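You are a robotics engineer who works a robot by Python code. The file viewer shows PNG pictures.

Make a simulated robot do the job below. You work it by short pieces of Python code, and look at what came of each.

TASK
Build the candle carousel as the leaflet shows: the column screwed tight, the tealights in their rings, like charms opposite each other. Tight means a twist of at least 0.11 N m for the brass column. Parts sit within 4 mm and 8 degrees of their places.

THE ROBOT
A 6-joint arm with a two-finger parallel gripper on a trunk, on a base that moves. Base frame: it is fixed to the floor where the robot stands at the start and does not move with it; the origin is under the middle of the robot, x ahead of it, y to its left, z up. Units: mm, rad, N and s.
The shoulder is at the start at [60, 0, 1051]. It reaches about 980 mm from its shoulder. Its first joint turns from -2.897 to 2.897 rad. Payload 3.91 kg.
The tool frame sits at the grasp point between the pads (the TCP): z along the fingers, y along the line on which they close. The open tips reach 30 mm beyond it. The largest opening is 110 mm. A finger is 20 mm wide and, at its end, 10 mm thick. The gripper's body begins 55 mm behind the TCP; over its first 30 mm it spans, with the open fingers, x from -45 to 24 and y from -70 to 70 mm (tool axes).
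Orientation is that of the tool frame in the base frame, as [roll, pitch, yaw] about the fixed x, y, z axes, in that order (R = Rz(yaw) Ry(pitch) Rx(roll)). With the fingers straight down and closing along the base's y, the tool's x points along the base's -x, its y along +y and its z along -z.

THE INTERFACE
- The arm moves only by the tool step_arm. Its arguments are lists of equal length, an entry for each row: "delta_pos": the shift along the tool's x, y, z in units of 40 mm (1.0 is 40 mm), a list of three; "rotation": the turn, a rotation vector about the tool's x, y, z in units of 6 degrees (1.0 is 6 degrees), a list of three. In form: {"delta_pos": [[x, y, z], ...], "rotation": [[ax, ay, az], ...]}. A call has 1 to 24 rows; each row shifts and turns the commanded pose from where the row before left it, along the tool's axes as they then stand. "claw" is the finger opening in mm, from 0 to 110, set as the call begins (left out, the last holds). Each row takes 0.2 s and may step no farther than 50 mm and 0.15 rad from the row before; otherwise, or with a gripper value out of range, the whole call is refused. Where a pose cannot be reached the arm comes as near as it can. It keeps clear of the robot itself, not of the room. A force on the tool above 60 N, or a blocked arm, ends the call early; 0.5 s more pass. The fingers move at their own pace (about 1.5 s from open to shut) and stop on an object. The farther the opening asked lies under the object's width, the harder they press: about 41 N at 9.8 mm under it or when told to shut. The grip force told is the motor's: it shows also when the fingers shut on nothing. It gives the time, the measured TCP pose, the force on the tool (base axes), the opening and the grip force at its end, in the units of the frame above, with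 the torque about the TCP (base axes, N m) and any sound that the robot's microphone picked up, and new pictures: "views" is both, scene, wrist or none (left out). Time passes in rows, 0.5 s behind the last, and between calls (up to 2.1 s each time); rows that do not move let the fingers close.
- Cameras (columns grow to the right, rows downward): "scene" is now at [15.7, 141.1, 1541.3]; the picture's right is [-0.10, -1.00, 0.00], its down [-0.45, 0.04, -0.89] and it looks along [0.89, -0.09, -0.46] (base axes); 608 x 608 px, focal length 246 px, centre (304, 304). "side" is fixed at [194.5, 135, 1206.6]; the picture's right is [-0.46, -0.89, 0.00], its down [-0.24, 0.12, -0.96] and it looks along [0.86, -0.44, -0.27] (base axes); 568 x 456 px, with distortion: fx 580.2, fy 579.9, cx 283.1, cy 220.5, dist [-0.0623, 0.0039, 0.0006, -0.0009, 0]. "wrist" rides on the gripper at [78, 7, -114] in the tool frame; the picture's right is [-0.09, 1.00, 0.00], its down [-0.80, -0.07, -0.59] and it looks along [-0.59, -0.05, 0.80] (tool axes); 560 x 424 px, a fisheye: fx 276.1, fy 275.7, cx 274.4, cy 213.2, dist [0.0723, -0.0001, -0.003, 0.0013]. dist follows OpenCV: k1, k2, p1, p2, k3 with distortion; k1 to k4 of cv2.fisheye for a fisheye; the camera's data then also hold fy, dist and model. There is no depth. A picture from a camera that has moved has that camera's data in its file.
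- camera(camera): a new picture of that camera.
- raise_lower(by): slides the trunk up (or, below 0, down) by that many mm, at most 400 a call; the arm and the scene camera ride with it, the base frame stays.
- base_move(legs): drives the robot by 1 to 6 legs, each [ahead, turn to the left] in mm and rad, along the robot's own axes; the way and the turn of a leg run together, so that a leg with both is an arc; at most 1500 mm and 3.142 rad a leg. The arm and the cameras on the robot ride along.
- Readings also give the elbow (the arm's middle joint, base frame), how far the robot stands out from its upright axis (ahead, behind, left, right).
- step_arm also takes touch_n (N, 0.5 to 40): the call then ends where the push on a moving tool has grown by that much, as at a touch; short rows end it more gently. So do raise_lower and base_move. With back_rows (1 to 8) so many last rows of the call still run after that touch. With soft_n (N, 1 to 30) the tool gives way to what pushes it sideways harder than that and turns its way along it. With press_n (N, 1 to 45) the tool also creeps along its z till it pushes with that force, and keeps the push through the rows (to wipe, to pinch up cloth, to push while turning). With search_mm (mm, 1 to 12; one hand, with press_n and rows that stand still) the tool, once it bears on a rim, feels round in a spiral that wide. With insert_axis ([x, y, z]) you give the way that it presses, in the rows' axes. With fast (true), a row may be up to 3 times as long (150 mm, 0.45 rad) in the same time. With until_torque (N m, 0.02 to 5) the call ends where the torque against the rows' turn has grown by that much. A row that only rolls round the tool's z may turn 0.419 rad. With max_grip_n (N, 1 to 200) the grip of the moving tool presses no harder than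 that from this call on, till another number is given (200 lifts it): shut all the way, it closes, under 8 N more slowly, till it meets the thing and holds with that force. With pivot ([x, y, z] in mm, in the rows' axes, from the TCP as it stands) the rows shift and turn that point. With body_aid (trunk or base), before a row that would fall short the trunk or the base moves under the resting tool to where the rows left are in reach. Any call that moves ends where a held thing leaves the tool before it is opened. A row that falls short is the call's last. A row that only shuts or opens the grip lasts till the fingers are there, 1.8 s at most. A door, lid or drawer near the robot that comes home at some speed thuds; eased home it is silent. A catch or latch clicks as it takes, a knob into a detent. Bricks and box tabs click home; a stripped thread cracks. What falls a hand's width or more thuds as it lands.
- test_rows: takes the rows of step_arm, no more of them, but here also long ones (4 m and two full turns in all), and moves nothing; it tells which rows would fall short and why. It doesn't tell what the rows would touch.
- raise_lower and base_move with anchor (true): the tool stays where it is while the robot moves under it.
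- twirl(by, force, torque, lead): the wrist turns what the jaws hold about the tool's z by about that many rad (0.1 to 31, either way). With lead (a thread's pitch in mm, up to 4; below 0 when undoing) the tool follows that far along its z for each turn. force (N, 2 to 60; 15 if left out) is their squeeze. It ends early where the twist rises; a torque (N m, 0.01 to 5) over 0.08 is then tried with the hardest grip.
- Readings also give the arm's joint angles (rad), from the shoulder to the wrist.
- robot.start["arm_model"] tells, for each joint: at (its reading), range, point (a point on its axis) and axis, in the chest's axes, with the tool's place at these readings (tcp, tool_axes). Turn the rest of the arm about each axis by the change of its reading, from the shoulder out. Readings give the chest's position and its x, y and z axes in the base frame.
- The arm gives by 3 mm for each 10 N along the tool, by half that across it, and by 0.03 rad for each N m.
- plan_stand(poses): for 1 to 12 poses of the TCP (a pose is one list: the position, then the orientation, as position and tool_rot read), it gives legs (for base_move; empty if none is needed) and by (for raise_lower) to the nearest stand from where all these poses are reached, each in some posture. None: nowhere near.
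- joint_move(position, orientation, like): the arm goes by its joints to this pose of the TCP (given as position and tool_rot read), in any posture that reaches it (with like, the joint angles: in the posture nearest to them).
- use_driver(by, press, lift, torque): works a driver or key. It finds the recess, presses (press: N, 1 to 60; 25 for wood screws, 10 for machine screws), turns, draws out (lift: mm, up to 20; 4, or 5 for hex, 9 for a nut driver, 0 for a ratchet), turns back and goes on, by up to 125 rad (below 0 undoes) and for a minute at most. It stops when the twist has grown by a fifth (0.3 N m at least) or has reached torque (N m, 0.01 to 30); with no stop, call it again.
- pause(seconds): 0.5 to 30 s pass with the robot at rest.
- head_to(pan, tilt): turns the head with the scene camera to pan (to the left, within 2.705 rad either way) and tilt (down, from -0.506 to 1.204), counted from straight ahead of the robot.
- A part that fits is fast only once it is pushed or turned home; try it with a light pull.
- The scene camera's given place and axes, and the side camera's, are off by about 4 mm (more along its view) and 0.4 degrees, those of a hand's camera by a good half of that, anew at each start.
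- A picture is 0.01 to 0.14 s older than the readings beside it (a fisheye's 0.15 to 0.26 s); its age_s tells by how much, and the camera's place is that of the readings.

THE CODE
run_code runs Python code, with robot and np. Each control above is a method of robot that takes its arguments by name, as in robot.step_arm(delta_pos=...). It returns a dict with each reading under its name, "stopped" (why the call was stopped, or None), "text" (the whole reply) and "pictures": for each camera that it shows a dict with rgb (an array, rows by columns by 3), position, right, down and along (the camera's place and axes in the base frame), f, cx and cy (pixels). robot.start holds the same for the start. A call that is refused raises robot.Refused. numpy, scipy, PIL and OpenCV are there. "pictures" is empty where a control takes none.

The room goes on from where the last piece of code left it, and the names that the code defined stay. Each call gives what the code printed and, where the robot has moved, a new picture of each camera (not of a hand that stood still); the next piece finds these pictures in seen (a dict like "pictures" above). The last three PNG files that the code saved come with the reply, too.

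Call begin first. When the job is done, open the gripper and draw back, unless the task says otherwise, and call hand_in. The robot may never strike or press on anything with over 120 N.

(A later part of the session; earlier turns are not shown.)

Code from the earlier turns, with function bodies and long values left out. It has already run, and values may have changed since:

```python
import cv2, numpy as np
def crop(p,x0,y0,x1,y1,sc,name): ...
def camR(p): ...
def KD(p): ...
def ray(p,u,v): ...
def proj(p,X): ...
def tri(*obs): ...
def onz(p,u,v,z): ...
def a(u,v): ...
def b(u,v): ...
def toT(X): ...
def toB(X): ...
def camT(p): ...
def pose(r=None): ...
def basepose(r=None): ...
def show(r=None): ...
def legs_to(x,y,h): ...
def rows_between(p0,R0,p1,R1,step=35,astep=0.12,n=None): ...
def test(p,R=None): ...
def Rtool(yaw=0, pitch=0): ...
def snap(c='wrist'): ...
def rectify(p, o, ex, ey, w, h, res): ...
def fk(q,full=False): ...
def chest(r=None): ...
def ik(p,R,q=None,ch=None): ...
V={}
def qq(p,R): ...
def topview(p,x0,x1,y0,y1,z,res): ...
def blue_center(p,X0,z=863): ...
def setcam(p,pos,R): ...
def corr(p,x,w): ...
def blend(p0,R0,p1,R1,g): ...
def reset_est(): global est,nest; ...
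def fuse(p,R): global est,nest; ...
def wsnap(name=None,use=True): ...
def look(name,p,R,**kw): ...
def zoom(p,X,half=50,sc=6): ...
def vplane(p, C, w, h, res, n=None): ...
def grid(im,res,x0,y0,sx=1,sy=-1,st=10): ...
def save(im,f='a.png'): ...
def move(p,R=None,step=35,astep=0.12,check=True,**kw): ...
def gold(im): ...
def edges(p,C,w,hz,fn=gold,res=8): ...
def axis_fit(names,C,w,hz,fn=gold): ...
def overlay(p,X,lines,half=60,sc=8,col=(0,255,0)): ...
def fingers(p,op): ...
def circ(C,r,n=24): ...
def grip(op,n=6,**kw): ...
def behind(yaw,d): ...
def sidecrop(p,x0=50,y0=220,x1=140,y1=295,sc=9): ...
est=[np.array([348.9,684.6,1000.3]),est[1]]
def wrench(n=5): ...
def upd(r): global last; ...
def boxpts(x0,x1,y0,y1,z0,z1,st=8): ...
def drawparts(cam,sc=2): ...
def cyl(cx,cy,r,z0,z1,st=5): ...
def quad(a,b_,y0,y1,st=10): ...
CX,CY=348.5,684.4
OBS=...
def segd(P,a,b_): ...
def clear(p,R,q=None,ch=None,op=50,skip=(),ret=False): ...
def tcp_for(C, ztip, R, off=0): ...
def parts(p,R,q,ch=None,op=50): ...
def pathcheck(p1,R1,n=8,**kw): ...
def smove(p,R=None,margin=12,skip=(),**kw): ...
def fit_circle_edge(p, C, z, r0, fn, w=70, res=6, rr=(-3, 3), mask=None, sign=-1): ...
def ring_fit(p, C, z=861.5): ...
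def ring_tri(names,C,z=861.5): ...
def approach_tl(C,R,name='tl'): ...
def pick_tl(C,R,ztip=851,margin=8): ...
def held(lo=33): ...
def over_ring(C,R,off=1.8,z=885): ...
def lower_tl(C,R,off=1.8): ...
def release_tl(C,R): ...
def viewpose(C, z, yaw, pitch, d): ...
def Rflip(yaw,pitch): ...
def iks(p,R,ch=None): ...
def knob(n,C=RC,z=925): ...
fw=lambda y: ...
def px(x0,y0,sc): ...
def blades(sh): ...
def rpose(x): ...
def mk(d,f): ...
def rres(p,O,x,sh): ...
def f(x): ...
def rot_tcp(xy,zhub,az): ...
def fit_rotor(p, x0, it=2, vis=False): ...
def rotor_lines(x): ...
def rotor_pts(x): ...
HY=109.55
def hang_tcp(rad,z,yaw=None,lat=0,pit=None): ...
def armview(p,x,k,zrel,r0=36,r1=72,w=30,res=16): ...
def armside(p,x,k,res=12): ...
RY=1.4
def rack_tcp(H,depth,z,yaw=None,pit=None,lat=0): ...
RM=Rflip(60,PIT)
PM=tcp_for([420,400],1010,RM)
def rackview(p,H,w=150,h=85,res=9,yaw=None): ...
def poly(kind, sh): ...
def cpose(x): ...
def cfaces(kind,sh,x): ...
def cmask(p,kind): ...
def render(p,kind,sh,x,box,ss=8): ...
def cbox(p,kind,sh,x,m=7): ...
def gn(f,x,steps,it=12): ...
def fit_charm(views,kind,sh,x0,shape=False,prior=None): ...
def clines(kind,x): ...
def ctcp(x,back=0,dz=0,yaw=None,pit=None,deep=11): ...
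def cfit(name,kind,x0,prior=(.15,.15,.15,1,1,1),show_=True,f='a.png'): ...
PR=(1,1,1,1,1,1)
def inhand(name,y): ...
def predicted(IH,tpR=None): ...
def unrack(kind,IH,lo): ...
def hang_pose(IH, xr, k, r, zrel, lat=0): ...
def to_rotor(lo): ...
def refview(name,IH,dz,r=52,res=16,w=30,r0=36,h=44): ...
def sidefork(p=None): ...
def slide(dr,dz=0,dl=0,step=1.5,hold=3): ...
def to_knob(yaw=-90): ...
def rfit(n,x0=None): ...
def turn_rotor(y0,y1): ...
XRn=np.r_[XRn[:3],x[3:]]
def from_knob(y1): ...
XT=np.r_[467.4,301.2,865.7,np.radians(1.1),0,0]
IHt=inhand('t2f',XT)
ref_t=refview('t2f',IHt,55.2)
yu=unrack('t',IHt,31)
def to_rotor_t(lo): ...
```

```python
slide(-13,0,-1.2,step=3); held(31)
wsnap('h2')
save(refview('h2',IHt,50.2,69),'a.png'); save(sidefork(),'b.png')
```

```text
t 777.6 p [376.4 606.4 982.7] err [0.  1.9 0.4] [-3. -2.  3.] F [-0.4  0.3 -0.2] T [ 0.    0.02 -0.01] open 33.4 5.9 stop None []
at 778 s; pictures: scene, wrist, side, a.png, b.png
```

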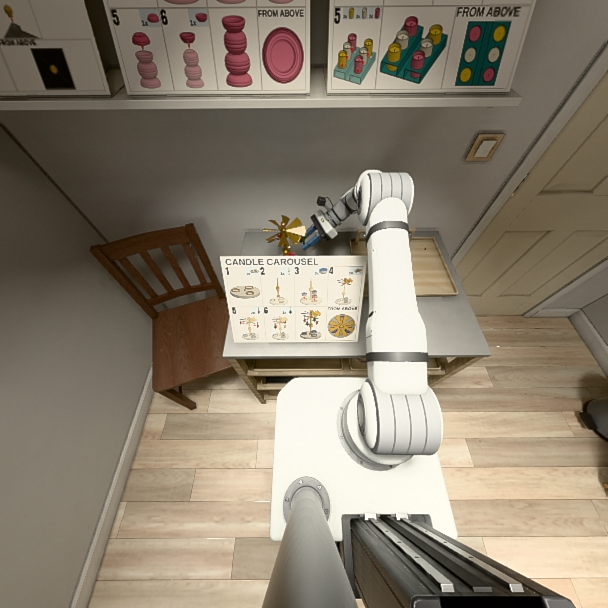

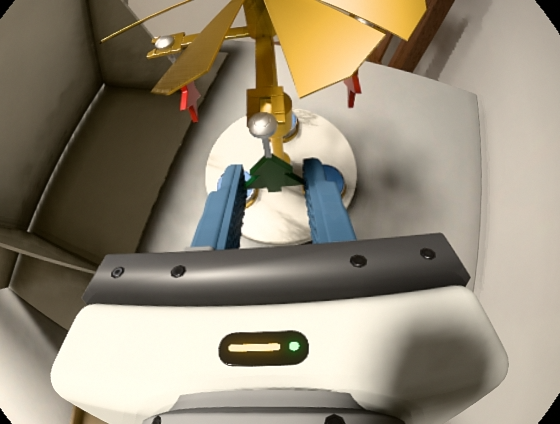

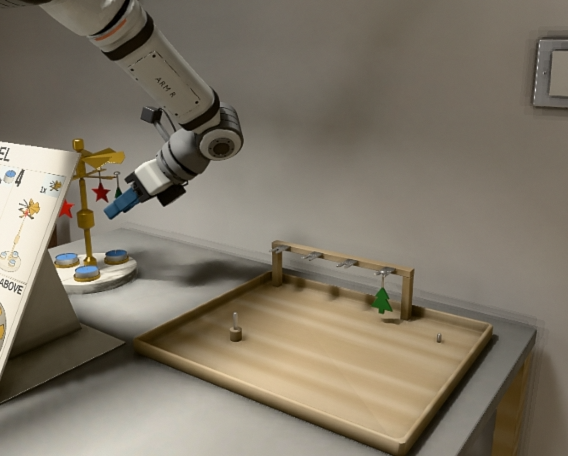

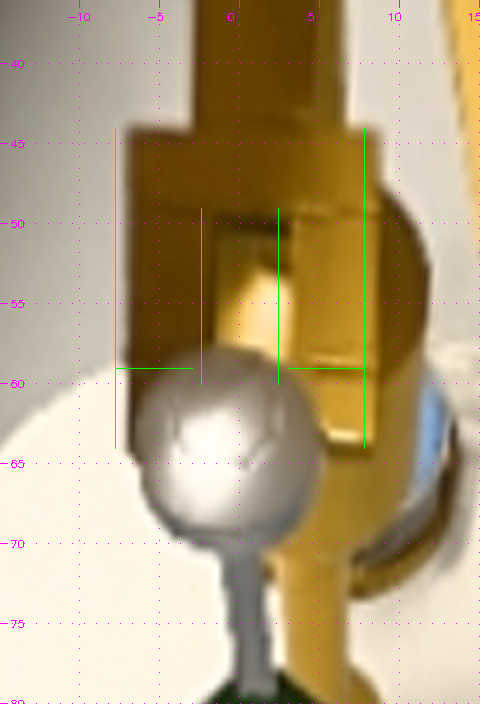

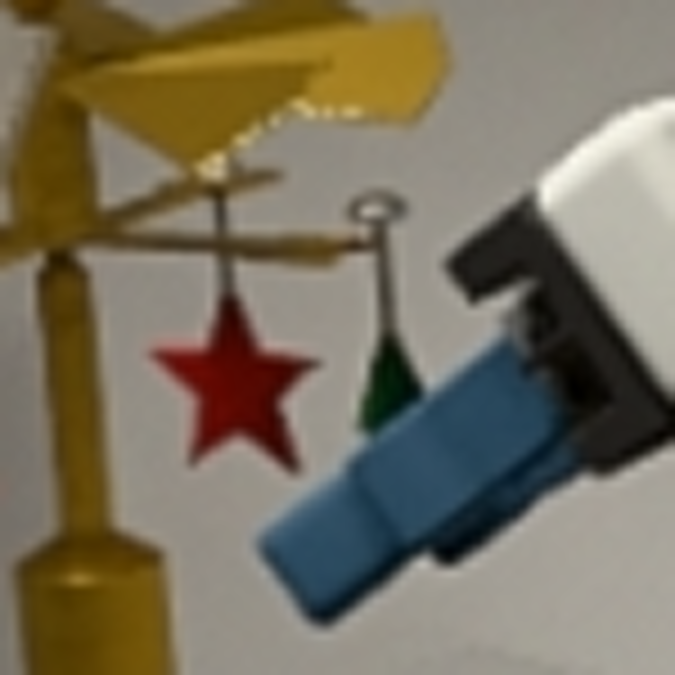

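```python
slide(0,0,0.8,hold=1); slide(-16.6); held(31)
wsnap('h3')
save(refview('h3',IHt,50.2,52),'a.png'); save(sidefork(),'b.png')
```

```text
t 778.3 p [376.7 605.5 981.3] err [-0.5  0.4 -0.9] [-2. -1. -0.] F [-0.3  0.1  0.4] T [0.03 0.01 0.  ] open 33.4 5.0 stop None []
t 781.3 p [370.5 621.  982.3] err [-1.   0.2  0.3] [-2. -1.  2.] F [-0.1  0.9  0.1] T [0. 0. 0.] open 33.4 5.5 stop None []
at 781 s; pictures: scene, wrist, side, a.png, b.png
```

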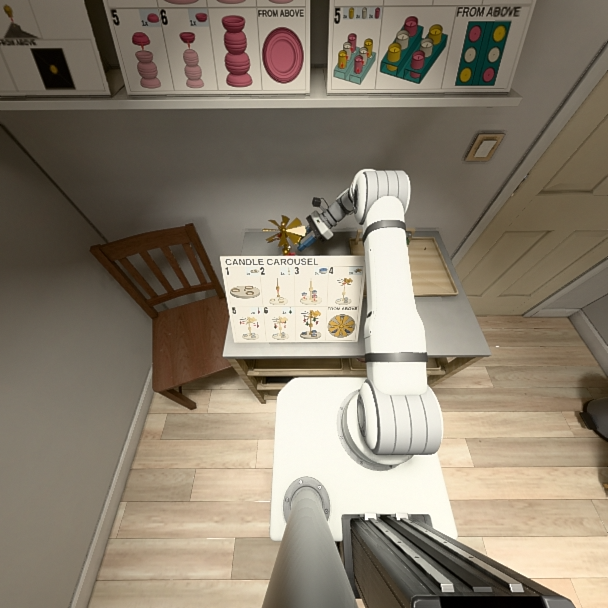

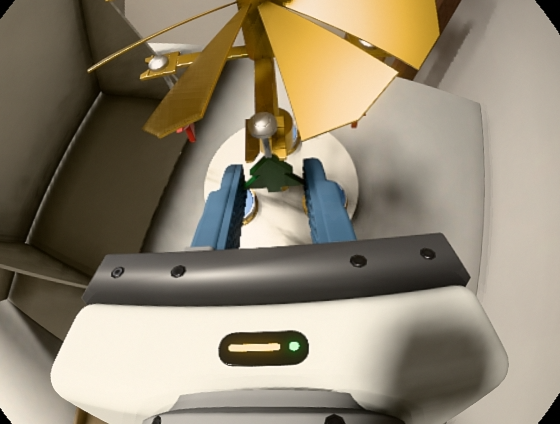

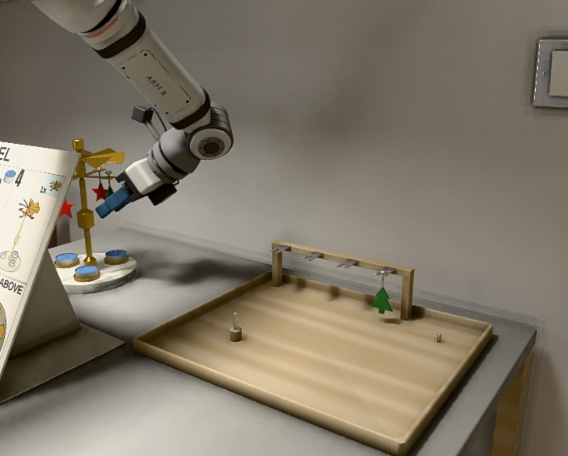

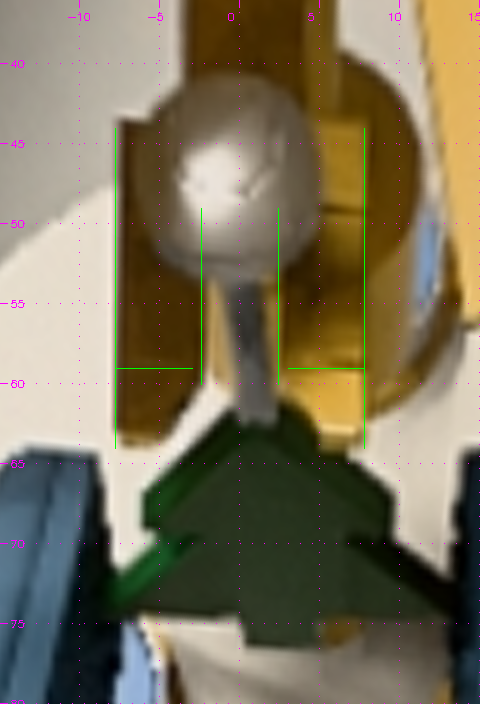

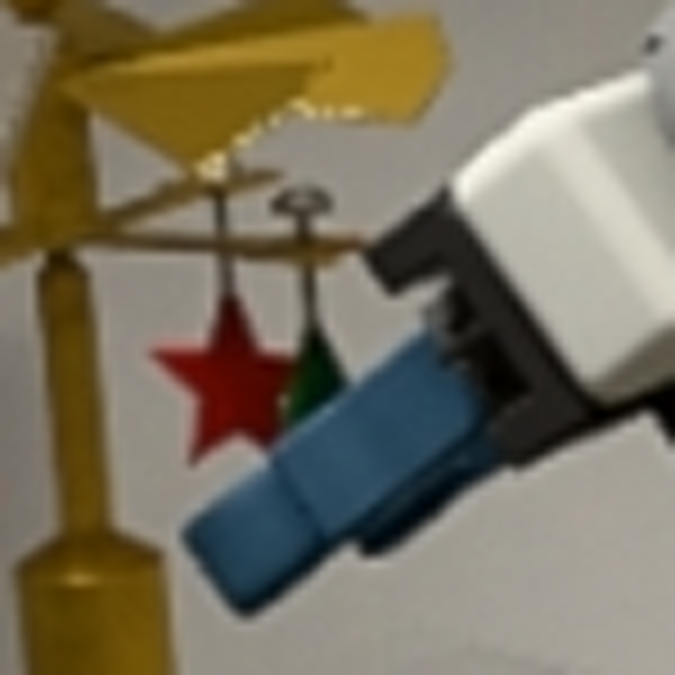

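```python
slide(0,-3.5); held(31)
wsnap('h4')
save(refview('h4',IHt,53.7,52),'a.png'); save(sidefork(),'b.png')
```

```text
t 782.6 p [370.7 621.2 978.8] err [-0.7  0.3  0.2] [-2. -1.  1.] F [ 0.   0.  -0.2] T [-0.   -0.02  0.02] open 33.4 5.5 stop None []
at 783 s; pictures: scene, wrist, side, a.png, b.png
```

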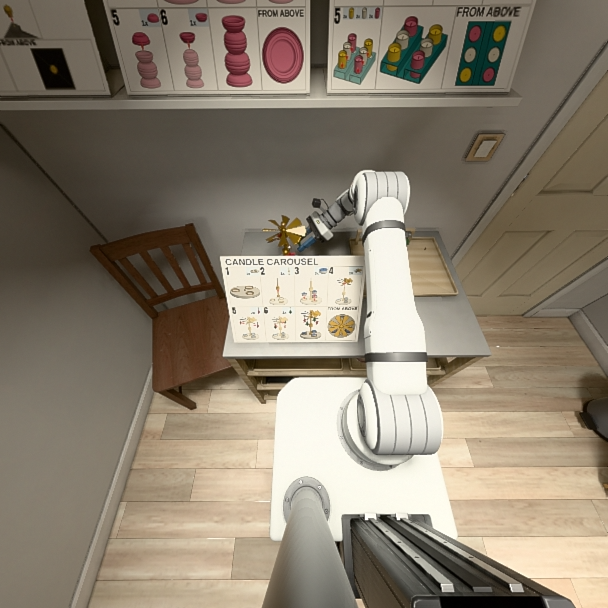

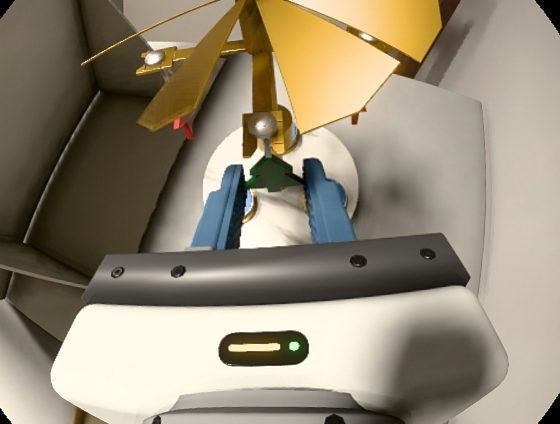

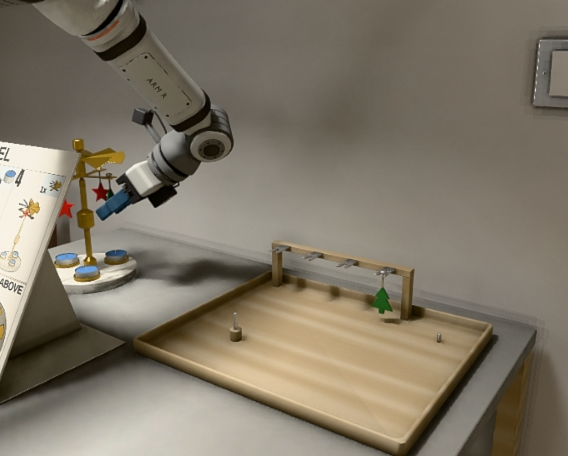

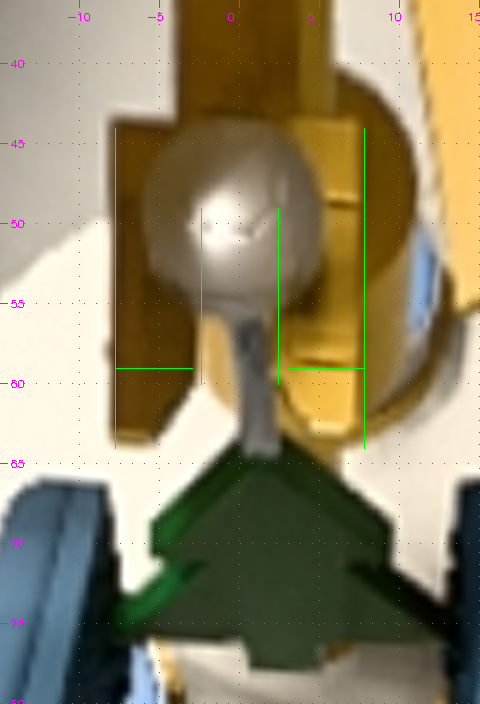

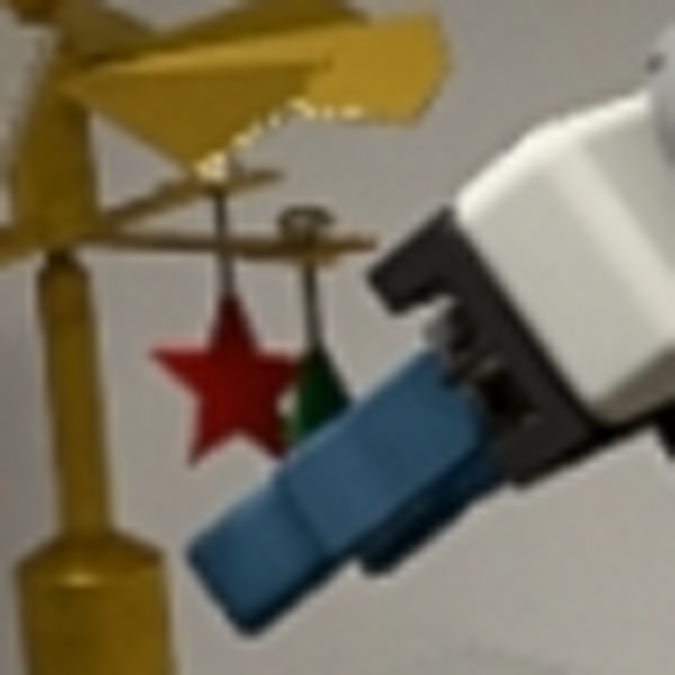

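```python
slide(0.3,-3.0,-0.3,step=1); held(31)
wsnap('h5')
save(refview('h5',IHt,55.2,52),'a.png'); save(sidefork(),'b.png')
```

```text
t 784.1 p [371.5 621.1 974.5] err [ 0.2  0.5 -1.2] [-2. -1. -1.] F [ 0.4 -0.2  1.1] T [ 0.   -0.04  0.03] open 33.4 5.3 stop None []
at 784 s; pictures: scene, wrist, side, a.png, b.png
```

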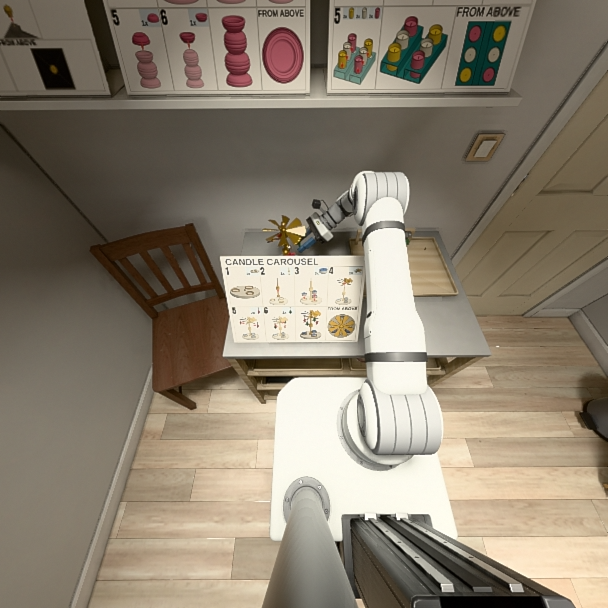

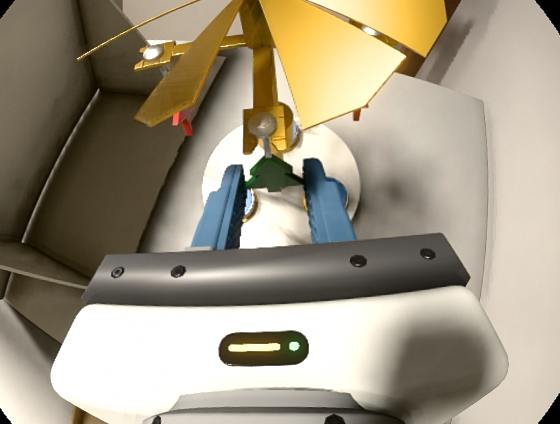

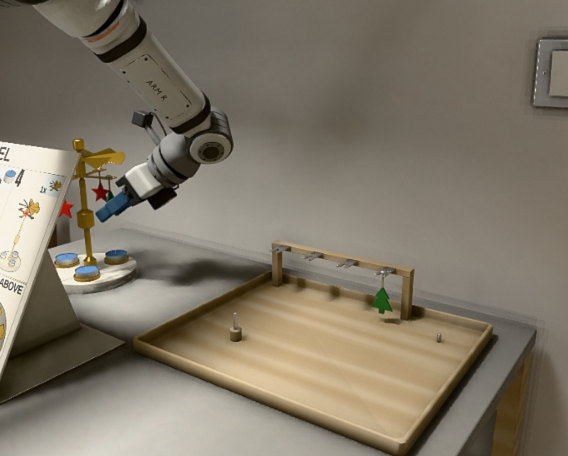

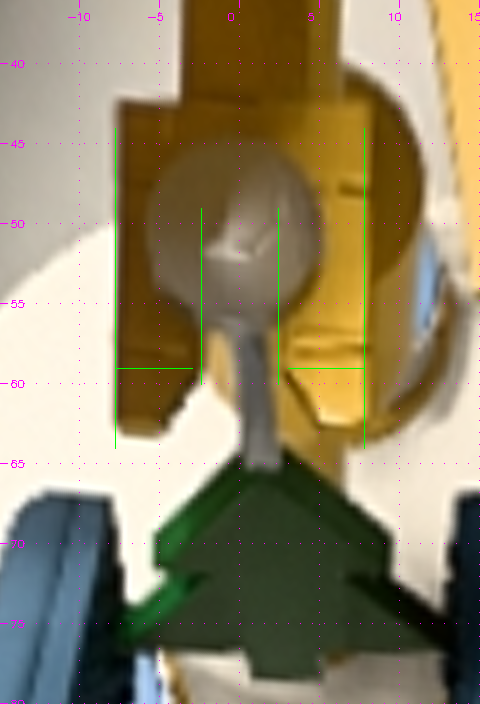

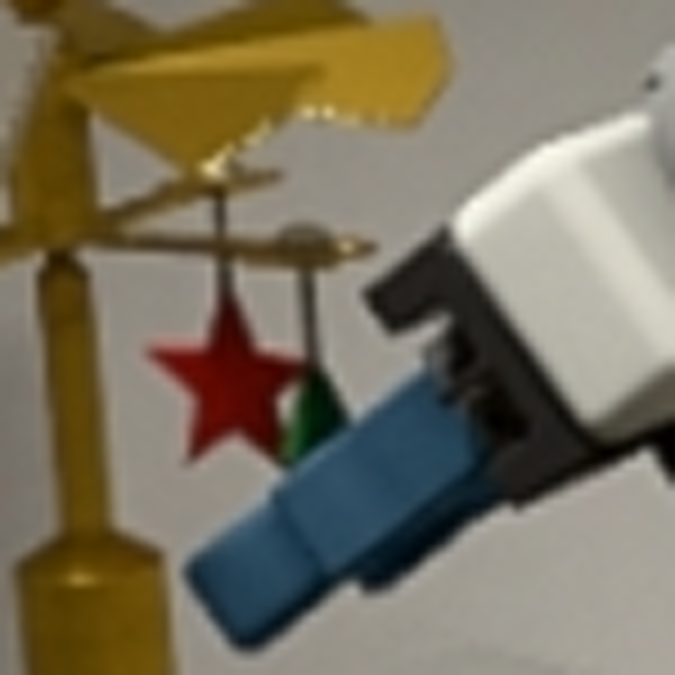

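```python
slide(-1.0,-0.5,0,step=0.6); held(31)
wsnap('h6'); a=refview('h6',IHt,55.2,52)
grip(42,8,max_grip_n=4)
wsnap('h7'); b=refview('h7',IHt,55.2,52)
save(np.hstack([a,b]),'a.png'); save(sidefork(),'b.png')
```

```text
t 785.2 p [371.5 621.2 974.6] err [ 0.3 -0.6 -0.4] [-2. -1.  1.] F [ 0.7 -0.4  0.5] T [ 0.01 -0.    0.  ] open 33.4 5.5 stop None []
grip 42.1 0.1 F [ 0.8  0.2 -0.1] T [0.01 0.02 0.03] None [371.7 621.2 974.3]
at 787 s; pictures: scene, wrist, side, a.png, b.png
```

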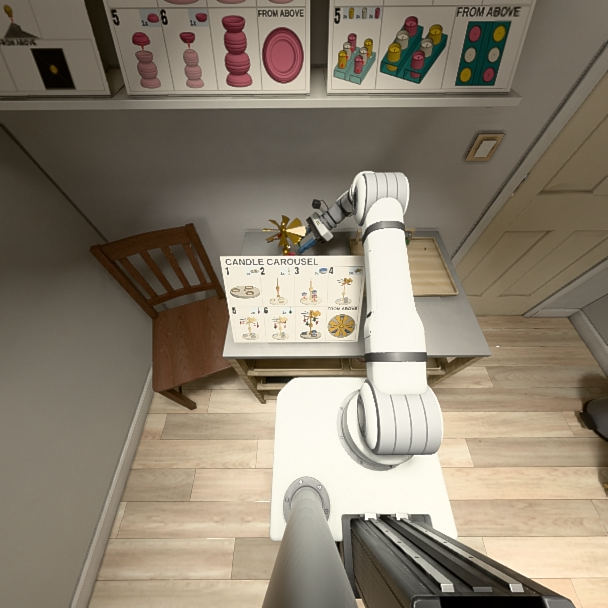

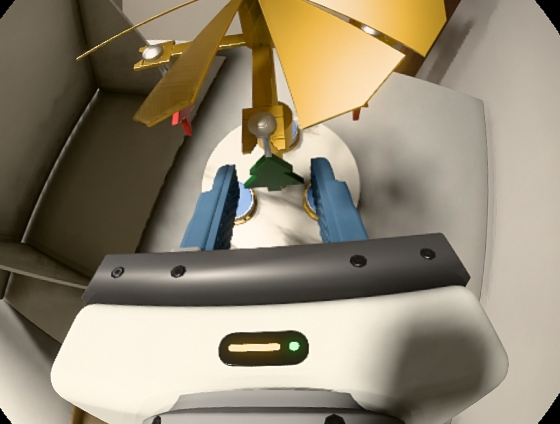

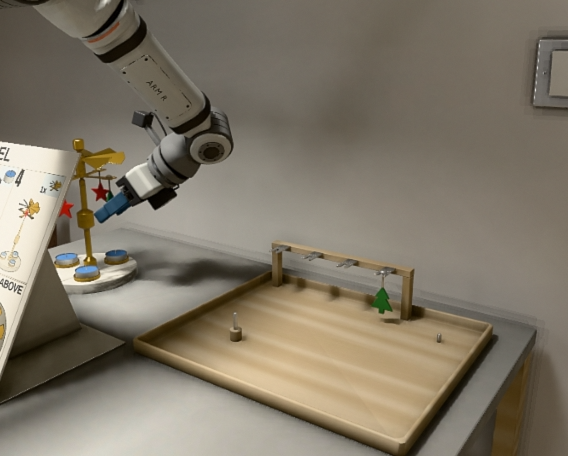

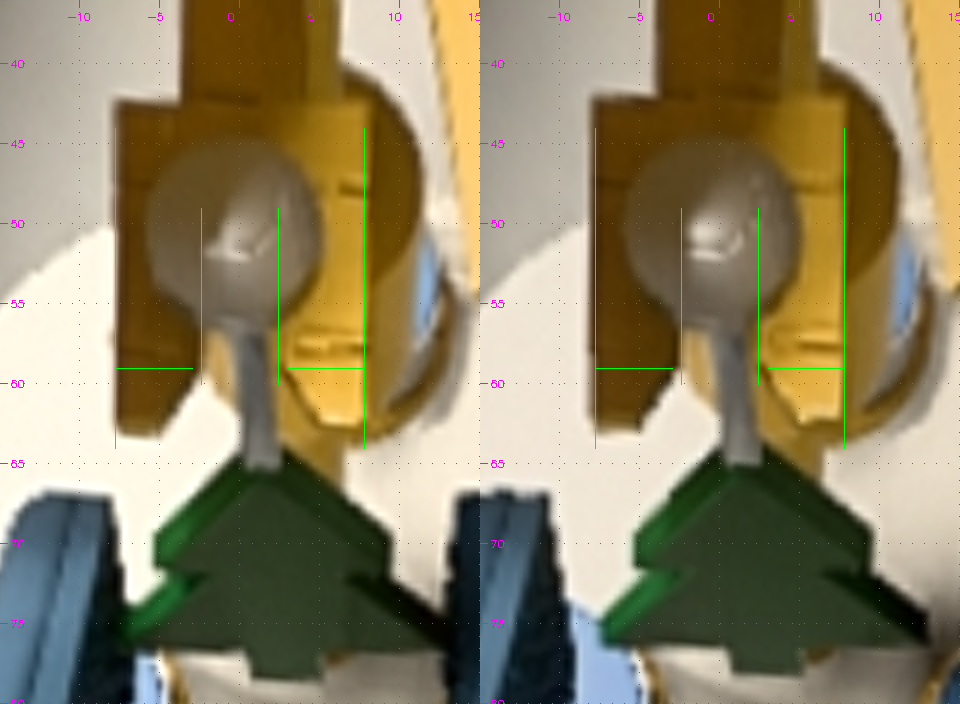

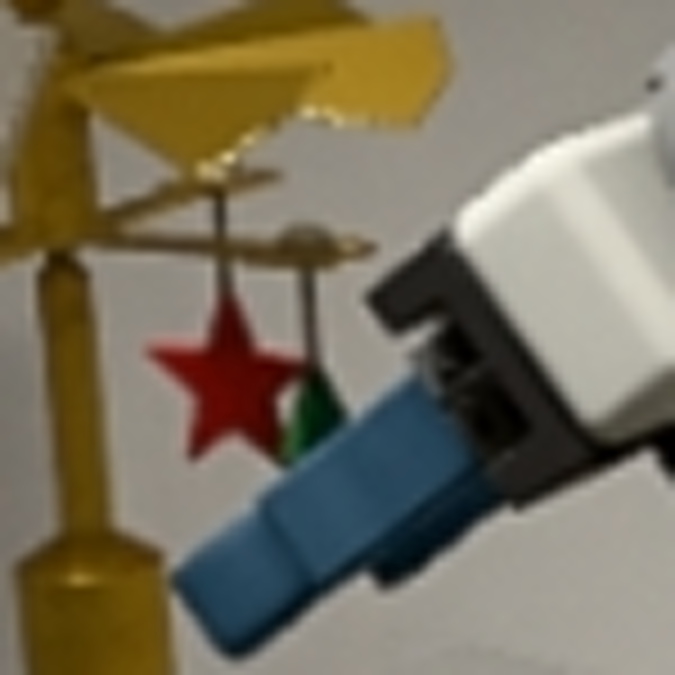

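```python
slide(30,-3,step=4)
wsnap('h8'); save(refview('h8',IHt,58,82),'a.png'); save(sidefork(),'b.png'); x=rfit('h8')
```

```text
t 789.7 p [381.5 593.5 972.3] err [-0.6 -0.   0.3] [-2. -1. -2.] F [-0.1 -0.8 -1. ] T [-0.    0.04 -0.01] open 42.1 0.1 stop None []
h8 [ 348.54  686.55 1053.01] [  2.94   1.07 199.36] 20 0.15 knob [ 348.98  685.32 1076.97]
at 790 s; pictures: scene, wrist, side, a.png, b.png
```

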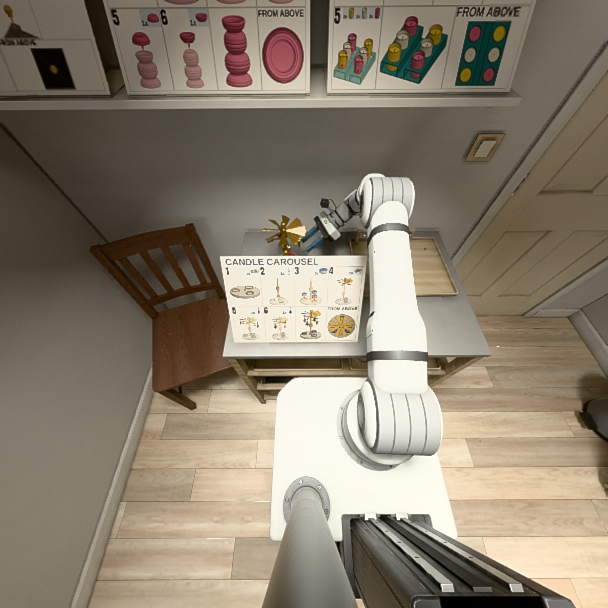

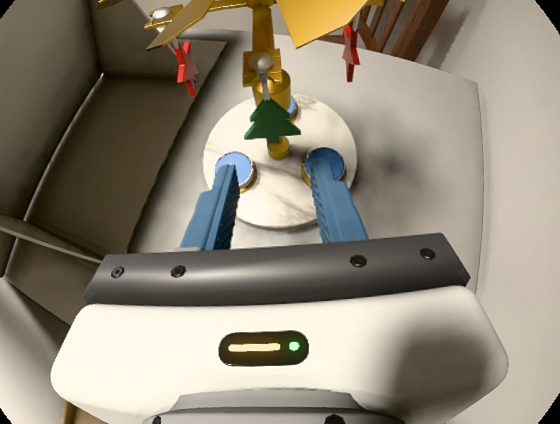

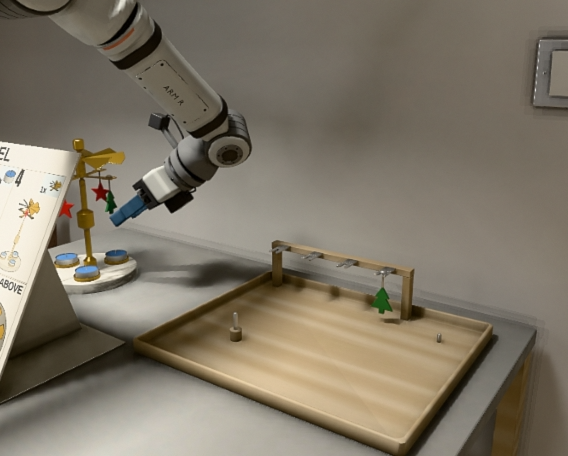

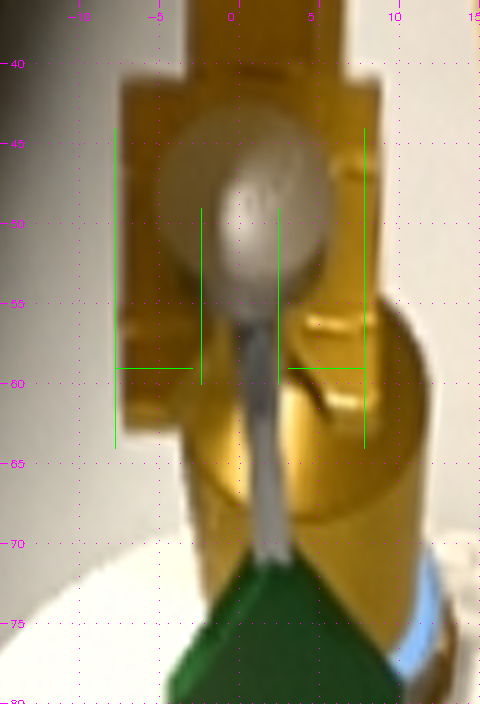

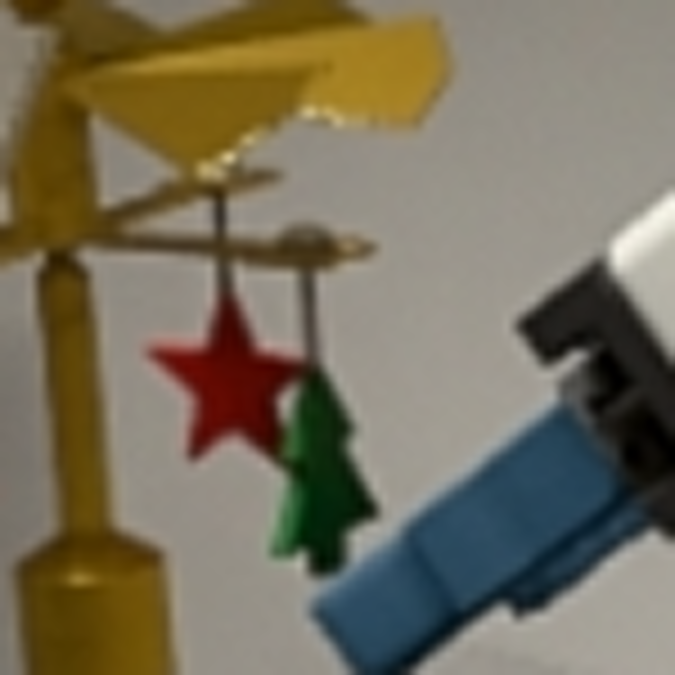

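```python
smove(*hang_tcp(120,960),step=12,margin=8)
to_knob()
x=rfit('n1')
```

```text
clr {'hung': (19, 'f2')}
t 791.0 p [395.4 548.1 977.2] err [-1.4 -0.3 -0.4] [-2. -1.  4.] F [-0.4 -0.2  0.6] T [ 0.02 -0.    0.02] open 42.1 0.1 stop None []
t 792.1 p [ 400.2  533.6 1022.5] err [-1.6 -0.7 -0.1] [-2. -1.  4.] F [0.  1.1 0.3] T [ 0.04  0.   -0.03] open 42.1 0.1 stop None []
t 793.9 p [ 360.3  540.8 1083.7] err [ 0.3  0.8 -1.3] [ 2. -4. -6.] F [0.4 0.5 0.2] T [-0.   -0.01  0.  ] open 34.4 0.1 stop None []
  clr {'shelf': (25, 'j6')}
t 795.2 p [ 347.5  558.5 1099.9] err [-0.  -1.5 -0.1] [-0. -6. -1.] F [ 0.1 -0.2 -1. ] T [-0.   -0.02  0.01] open 34.4 0.2 stop None []
  clr {'shelf': (25, 'j6'), 'rotor': (13, 'f1')}
t 797.0 p [ 349.4  639.9 1100.6] err [0.9 0.5 0.6] [-1.  5. -2.] F [ 0.2 -0.5 -0.3] T [-0.   -0.02 -0.01] open 34.4 0.1 stop None []
n1 [ 349.14  684.42 1050.89] [  1.02   0.32 199.51] 76 0.23 knob [ 349.27  684.   1074.88]
at 797 s; pictures: scene, wrist, side
```

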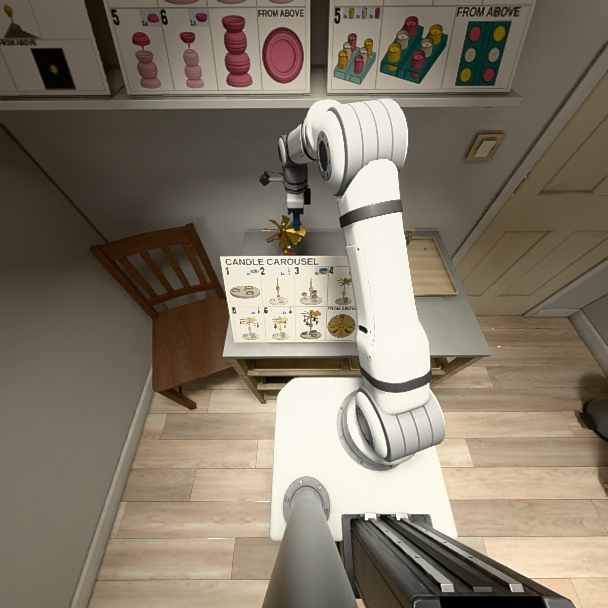

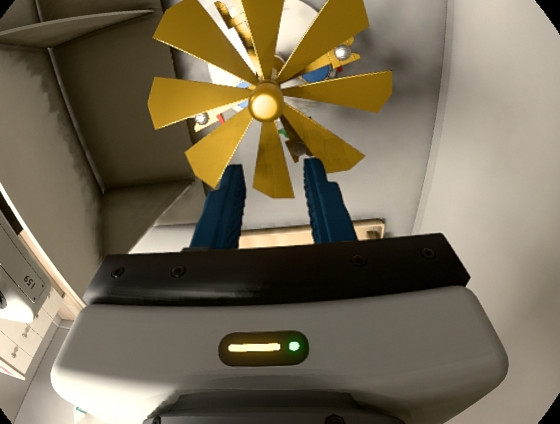

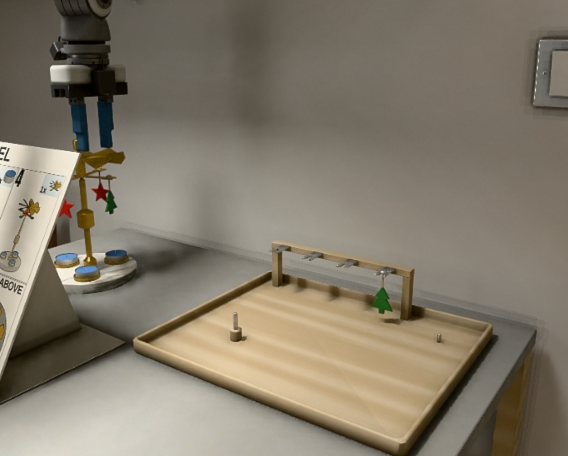

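```python
turn_rotor(-90,90)
move([CX,CY-45,1100],Rtool(90,0),step=10,hold=3)
wsnap('n2'); save(sidecrop(snap('side'),40,130,150,240,7),'b.png')
```

```text
t 799.4 p [ 348.2  685.1 1098.2] err [-0.3  0.8 -0.8] [-1.  5. -2.] F [-0.5  0.1  0.1] T [ 0.01 -0.    0.  ] open 34.4 0.0 stop None []
grip 24.1 0.1 F [ 0.   0.  -0.4] T [ 0.   -0.01  0.04] None [ 348.5  685.4 1098.6]
grip 16.9 4.9 F [ 0.7 -0.   0.5] T [-0.   -0.02  0.  ] None [ 348.1  685.6 1098.3]
t 806.3 p [ 348.5  685.3 1099.9] err [0.  1.  0.9] [-1. -1. -4.] F [0.5 0.8 0.1] T [-0.01  0.03  0.  ] open 16.9 5.4 stop None []
t 809.7 p [ 348.5  685.3 1099.7] err [0.  1.  0.7] [-0.  2. -2.] F [ 0.  -0.1  0.1] T [-0.01  0.03 -0.01] open 16.9 5.0 stop None []
t 813.3 p [ 348.9  685.5 1099.4] err [0.4 1.2 0.4] [ 1.  3. -2.] F [-0.  -0.5  1.2] T [-0.    0.01 -0.01] open 16.9 5.5 stop None []
grip 22.2 0.0 F [ 0.   1.1 -0.4] T [0.03 0.02 0.01] None [ 349.1  685.1 1099.7]
grip 34.4 0.2 F [-0.2  0.8 -0.4] T [ 0.04 -0.02  0.05] None [ 349.   683.3 1099.6]
t 817.8 p [ 349.3  639.3 1099.3] err [ 0.8 -0.1 -0.7] [ 1.  3. -2.] F [-0.4 -0.2  0.5] T [ 0.02 -0.02  0.01] open 34.4 0.0 stop None []
at 818 s; pictures: scene, wrist, side, b.png
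```

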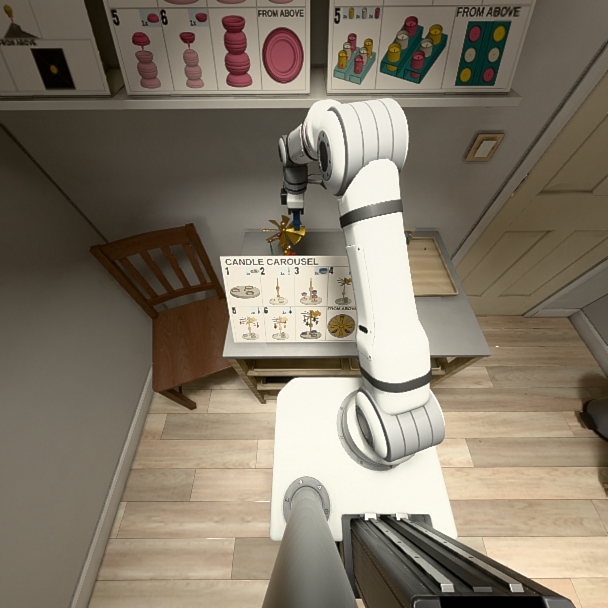

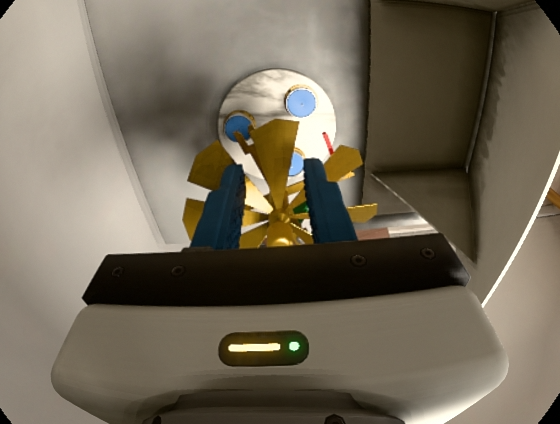

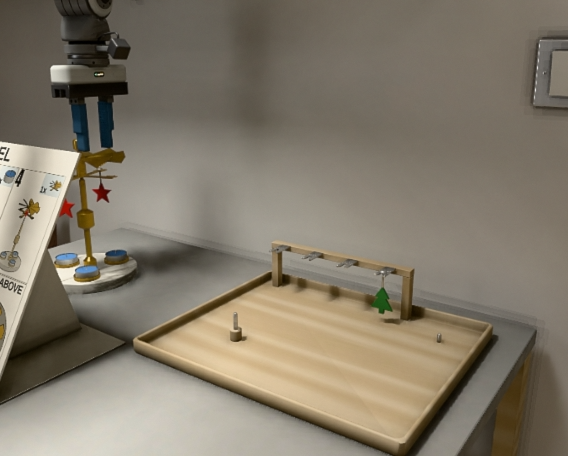

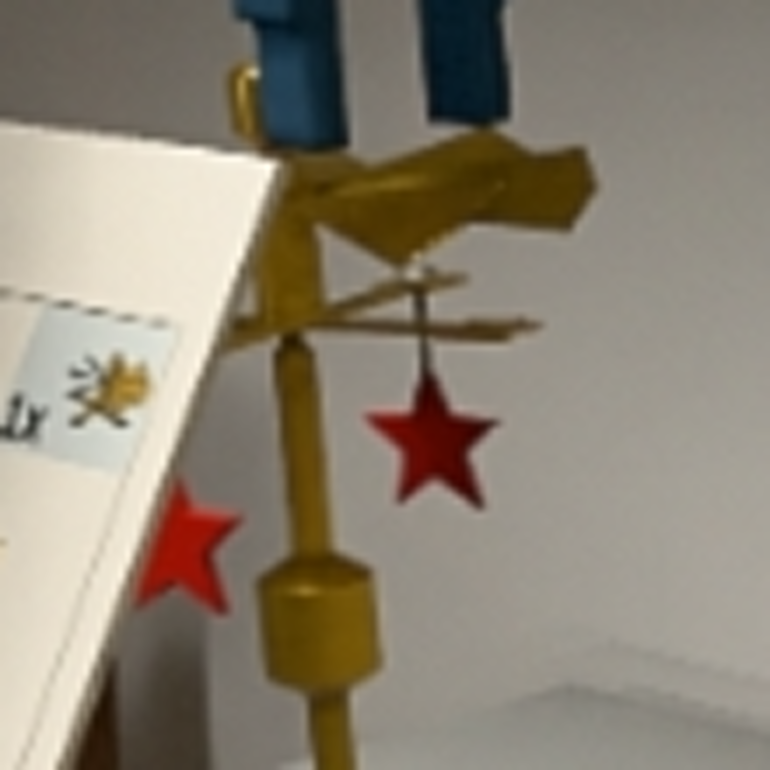

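```python
smove([CX,560,1100],Rtool(90,0),step=20,margin=2)
smove([CX,520,1085],Rtool(0,0)); smove([CX,520,1085],Rtool(-90,0))
smove([CX,560,1100],Rtool(-90,0))
smove([CX,CY-50,1102],Rtool(-90,0),step=15,hold=3,margin=2); wsnap('n3')
x0=XRn.copy(); x0[3:5]=np.radians([-1.0,-0.3]); x=rfit('n3',x0)
```

```text
clr {'shelf': (25, 'j6'), 'rotor': (13, 'f2')}
t 819.2 p [ 348.6  559.7 1099.6] err [ 0.1 -0.3 -0.4] [ 3.  3. -2.] F [-0.6  0.8  0.4] T [-0.02  0.02 -0.03] open 34.4 0.1 stop None []
  clr {'shelf': (26, 'j6')}
t 822.4 p [ 348.7  520.2 1083.5] err [ 0.2  0.2 -1.5] [ 5. -0. -5.] F [0.3 0.1 0.5] T [0.03 0.03 0.02] open 34.4 0.0 stop None []
  clr {'shelf': (39, 'j6')}
t 825.7 p [ 348.4  520.4 1083. ] err [-0.1  0.4 -2. ] [ 2.  2. -2.] F [-0.   1.  -0.8] T [-0.02  0.    0.03] open 34.4 0.0 stop None []
  clr {'shelf': (25, 'j6')}
t 826.7 p [ 348.9  560.4 1100.1] err [0.4 0.4 0.1] [ 2. -1.  0.] F [-0.1  0.5  0.7] T [-0.02  0.03  0.01] open 34.4 0.1 stop None []
  clr {'shelf': (23, 'j6'), 'rotor': (14, 'f1')}
t 828.4 p [ 348.2  634.  1101.9] err [-0.3 -0.4 -0.1] [2. 2. 0.] F [ 0.1  0.  -0.4] T [-0.01 -0.03  0.  ] open 34.4 0.0 stop None []
n3 [ 348.89  684.22 1051.4 ] [ -0.8   -0.07 199.63] 72 0.22 knob [ 348.86  684.56 1075.4 ]
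at 828 s; pictures: scene, wrist, side
```

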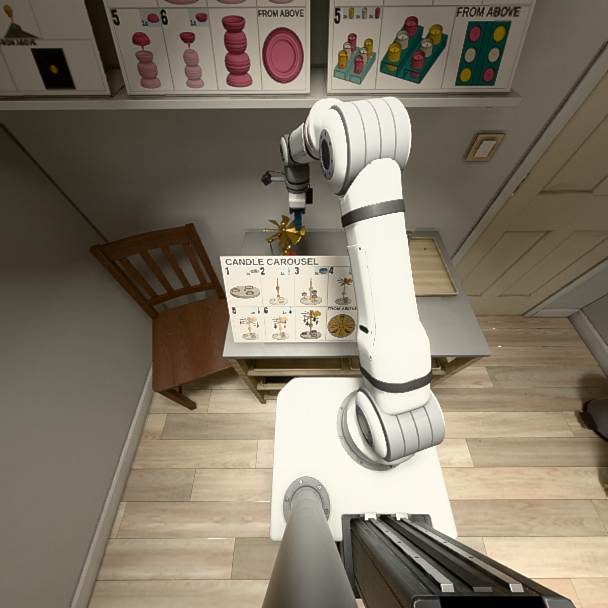

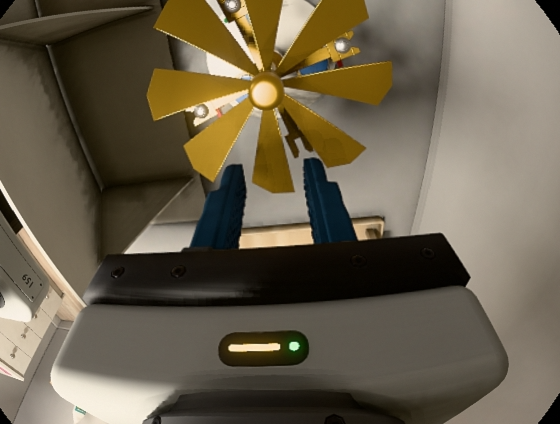

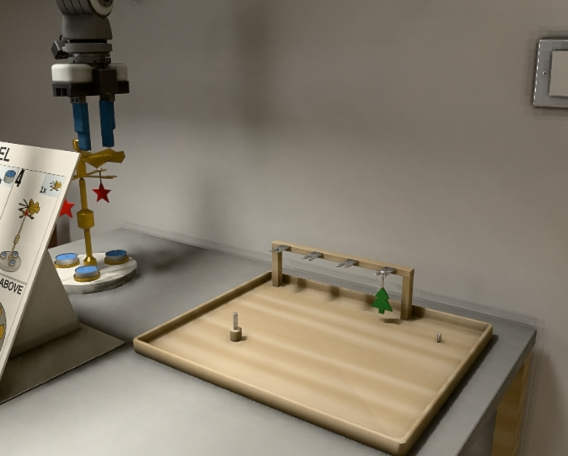

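```python
XRn=XRn.copy(); XRn[3:]=np.radians([-0.85,-0.25,199.6]); OBS['rotor']=rotor_pts(XRn)
smove([CX,560,1100],Rtool(-90,0),step=20,margin=2)
smove([380,500,1060],Rtool(-85,-35),claw=42)
smove(PM,RM)
XT1=np.r_[470.3,181.2,865.7,np.radians(1.2),0,0]
smove(*rack_tcp(XT1[:2],-60,960))
wsnap('t1a'); ya=cfit('t1a','t',XT1,(.5,.5,.5,1,1,1),f='b.png')
for back,dz in ((0,0),(14,5),(22,2),(35,12),(45,30)):
    p,R=ctcp(XT1,back,dz); print('  ',back,dz, clear(p,R,op=42))
```

```text
clr {'shelf': (23, 'j6'), 'rotor': (12, 'f1')}
t 829.7 p [ 349.7  560.2 1098. ] err [ 1.2  0.2 -2. ] [ 2. -1.  0.] F [-0.4  0.5 -1.2] T [0.02 0.04 0.  ] open 34.4 0.0 stop None []
  clr {'shelf': (29, 'j6')}
t 831.7 p [ 380.1  499.9 1061. ] err [ 0.1 -0.1  1. ] [ 1. -5. -5.] F [ 0.4 -0.1 -0.9] T [ 0.01 -0.    0.01] open 42.1 0.1 stop None []
t 833.6 p [ 406.1  375.4 1025. ] err [-0.7 -1.6  0.9] [-4.  3. -6.] F [ 0.8 -0.5  0. ] T [0.01 0.   0.01] open 42.1 0.1 stop None []
t 835.9 p [385.5 179.1 977.4] err [-0.6 -0.  -0.2] [ 0. -2.  4.] F [-0.  -0.2 -0.3] T [-0.02  0.01 -0.02] open 42.1 0.0 stop None []
t1a [470.54 181.15 865.61] [-0.38 -1.76 -0.84] 0.042 in tool [-41.21   0.1  134.02] head [468.85 181.98 920.78]
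   0 0 ({'rack': (4, 'f1'), 't1': (2, 'f2'), 'table': (30, 'body')}, [0.49, 1.18, 0.0, 1.42, 2.22, 0.52, 0.54], 0.0)
   14 5 ({'rack': (18, 'f1'), 't1': (2, 'f2'), 'table': (35, 'body')}, [0.5, 1.15, 0.0, 1.47, 2.25, 0.54, 0.5], 0.0)
   22 2 ({'rack': (26, 'f1'), 't1': (6, 'f2'), 'table': (32, 'body')}, [0.51, 1.15, 0.0, 1.5, 2.26, 0.55, 0.47], 0.0)
   35 12 ({'rack': (37, 'f2'), 't1': (19, 'f1'), 'table': (42, 'body')}, [0.52, 1.11, 0.0, 1.56, 2.27, 0.57, 0.45], 0.0)
   45 30 ({'rack': (29, 'f2'), 't1': (28, 'f1')}, [0.53, 1.06, 0.0, 1.61, 2.26, 0.58, 0.45], 0.0)
at 836 s; pictures: scene, wrist, side, b.png
```

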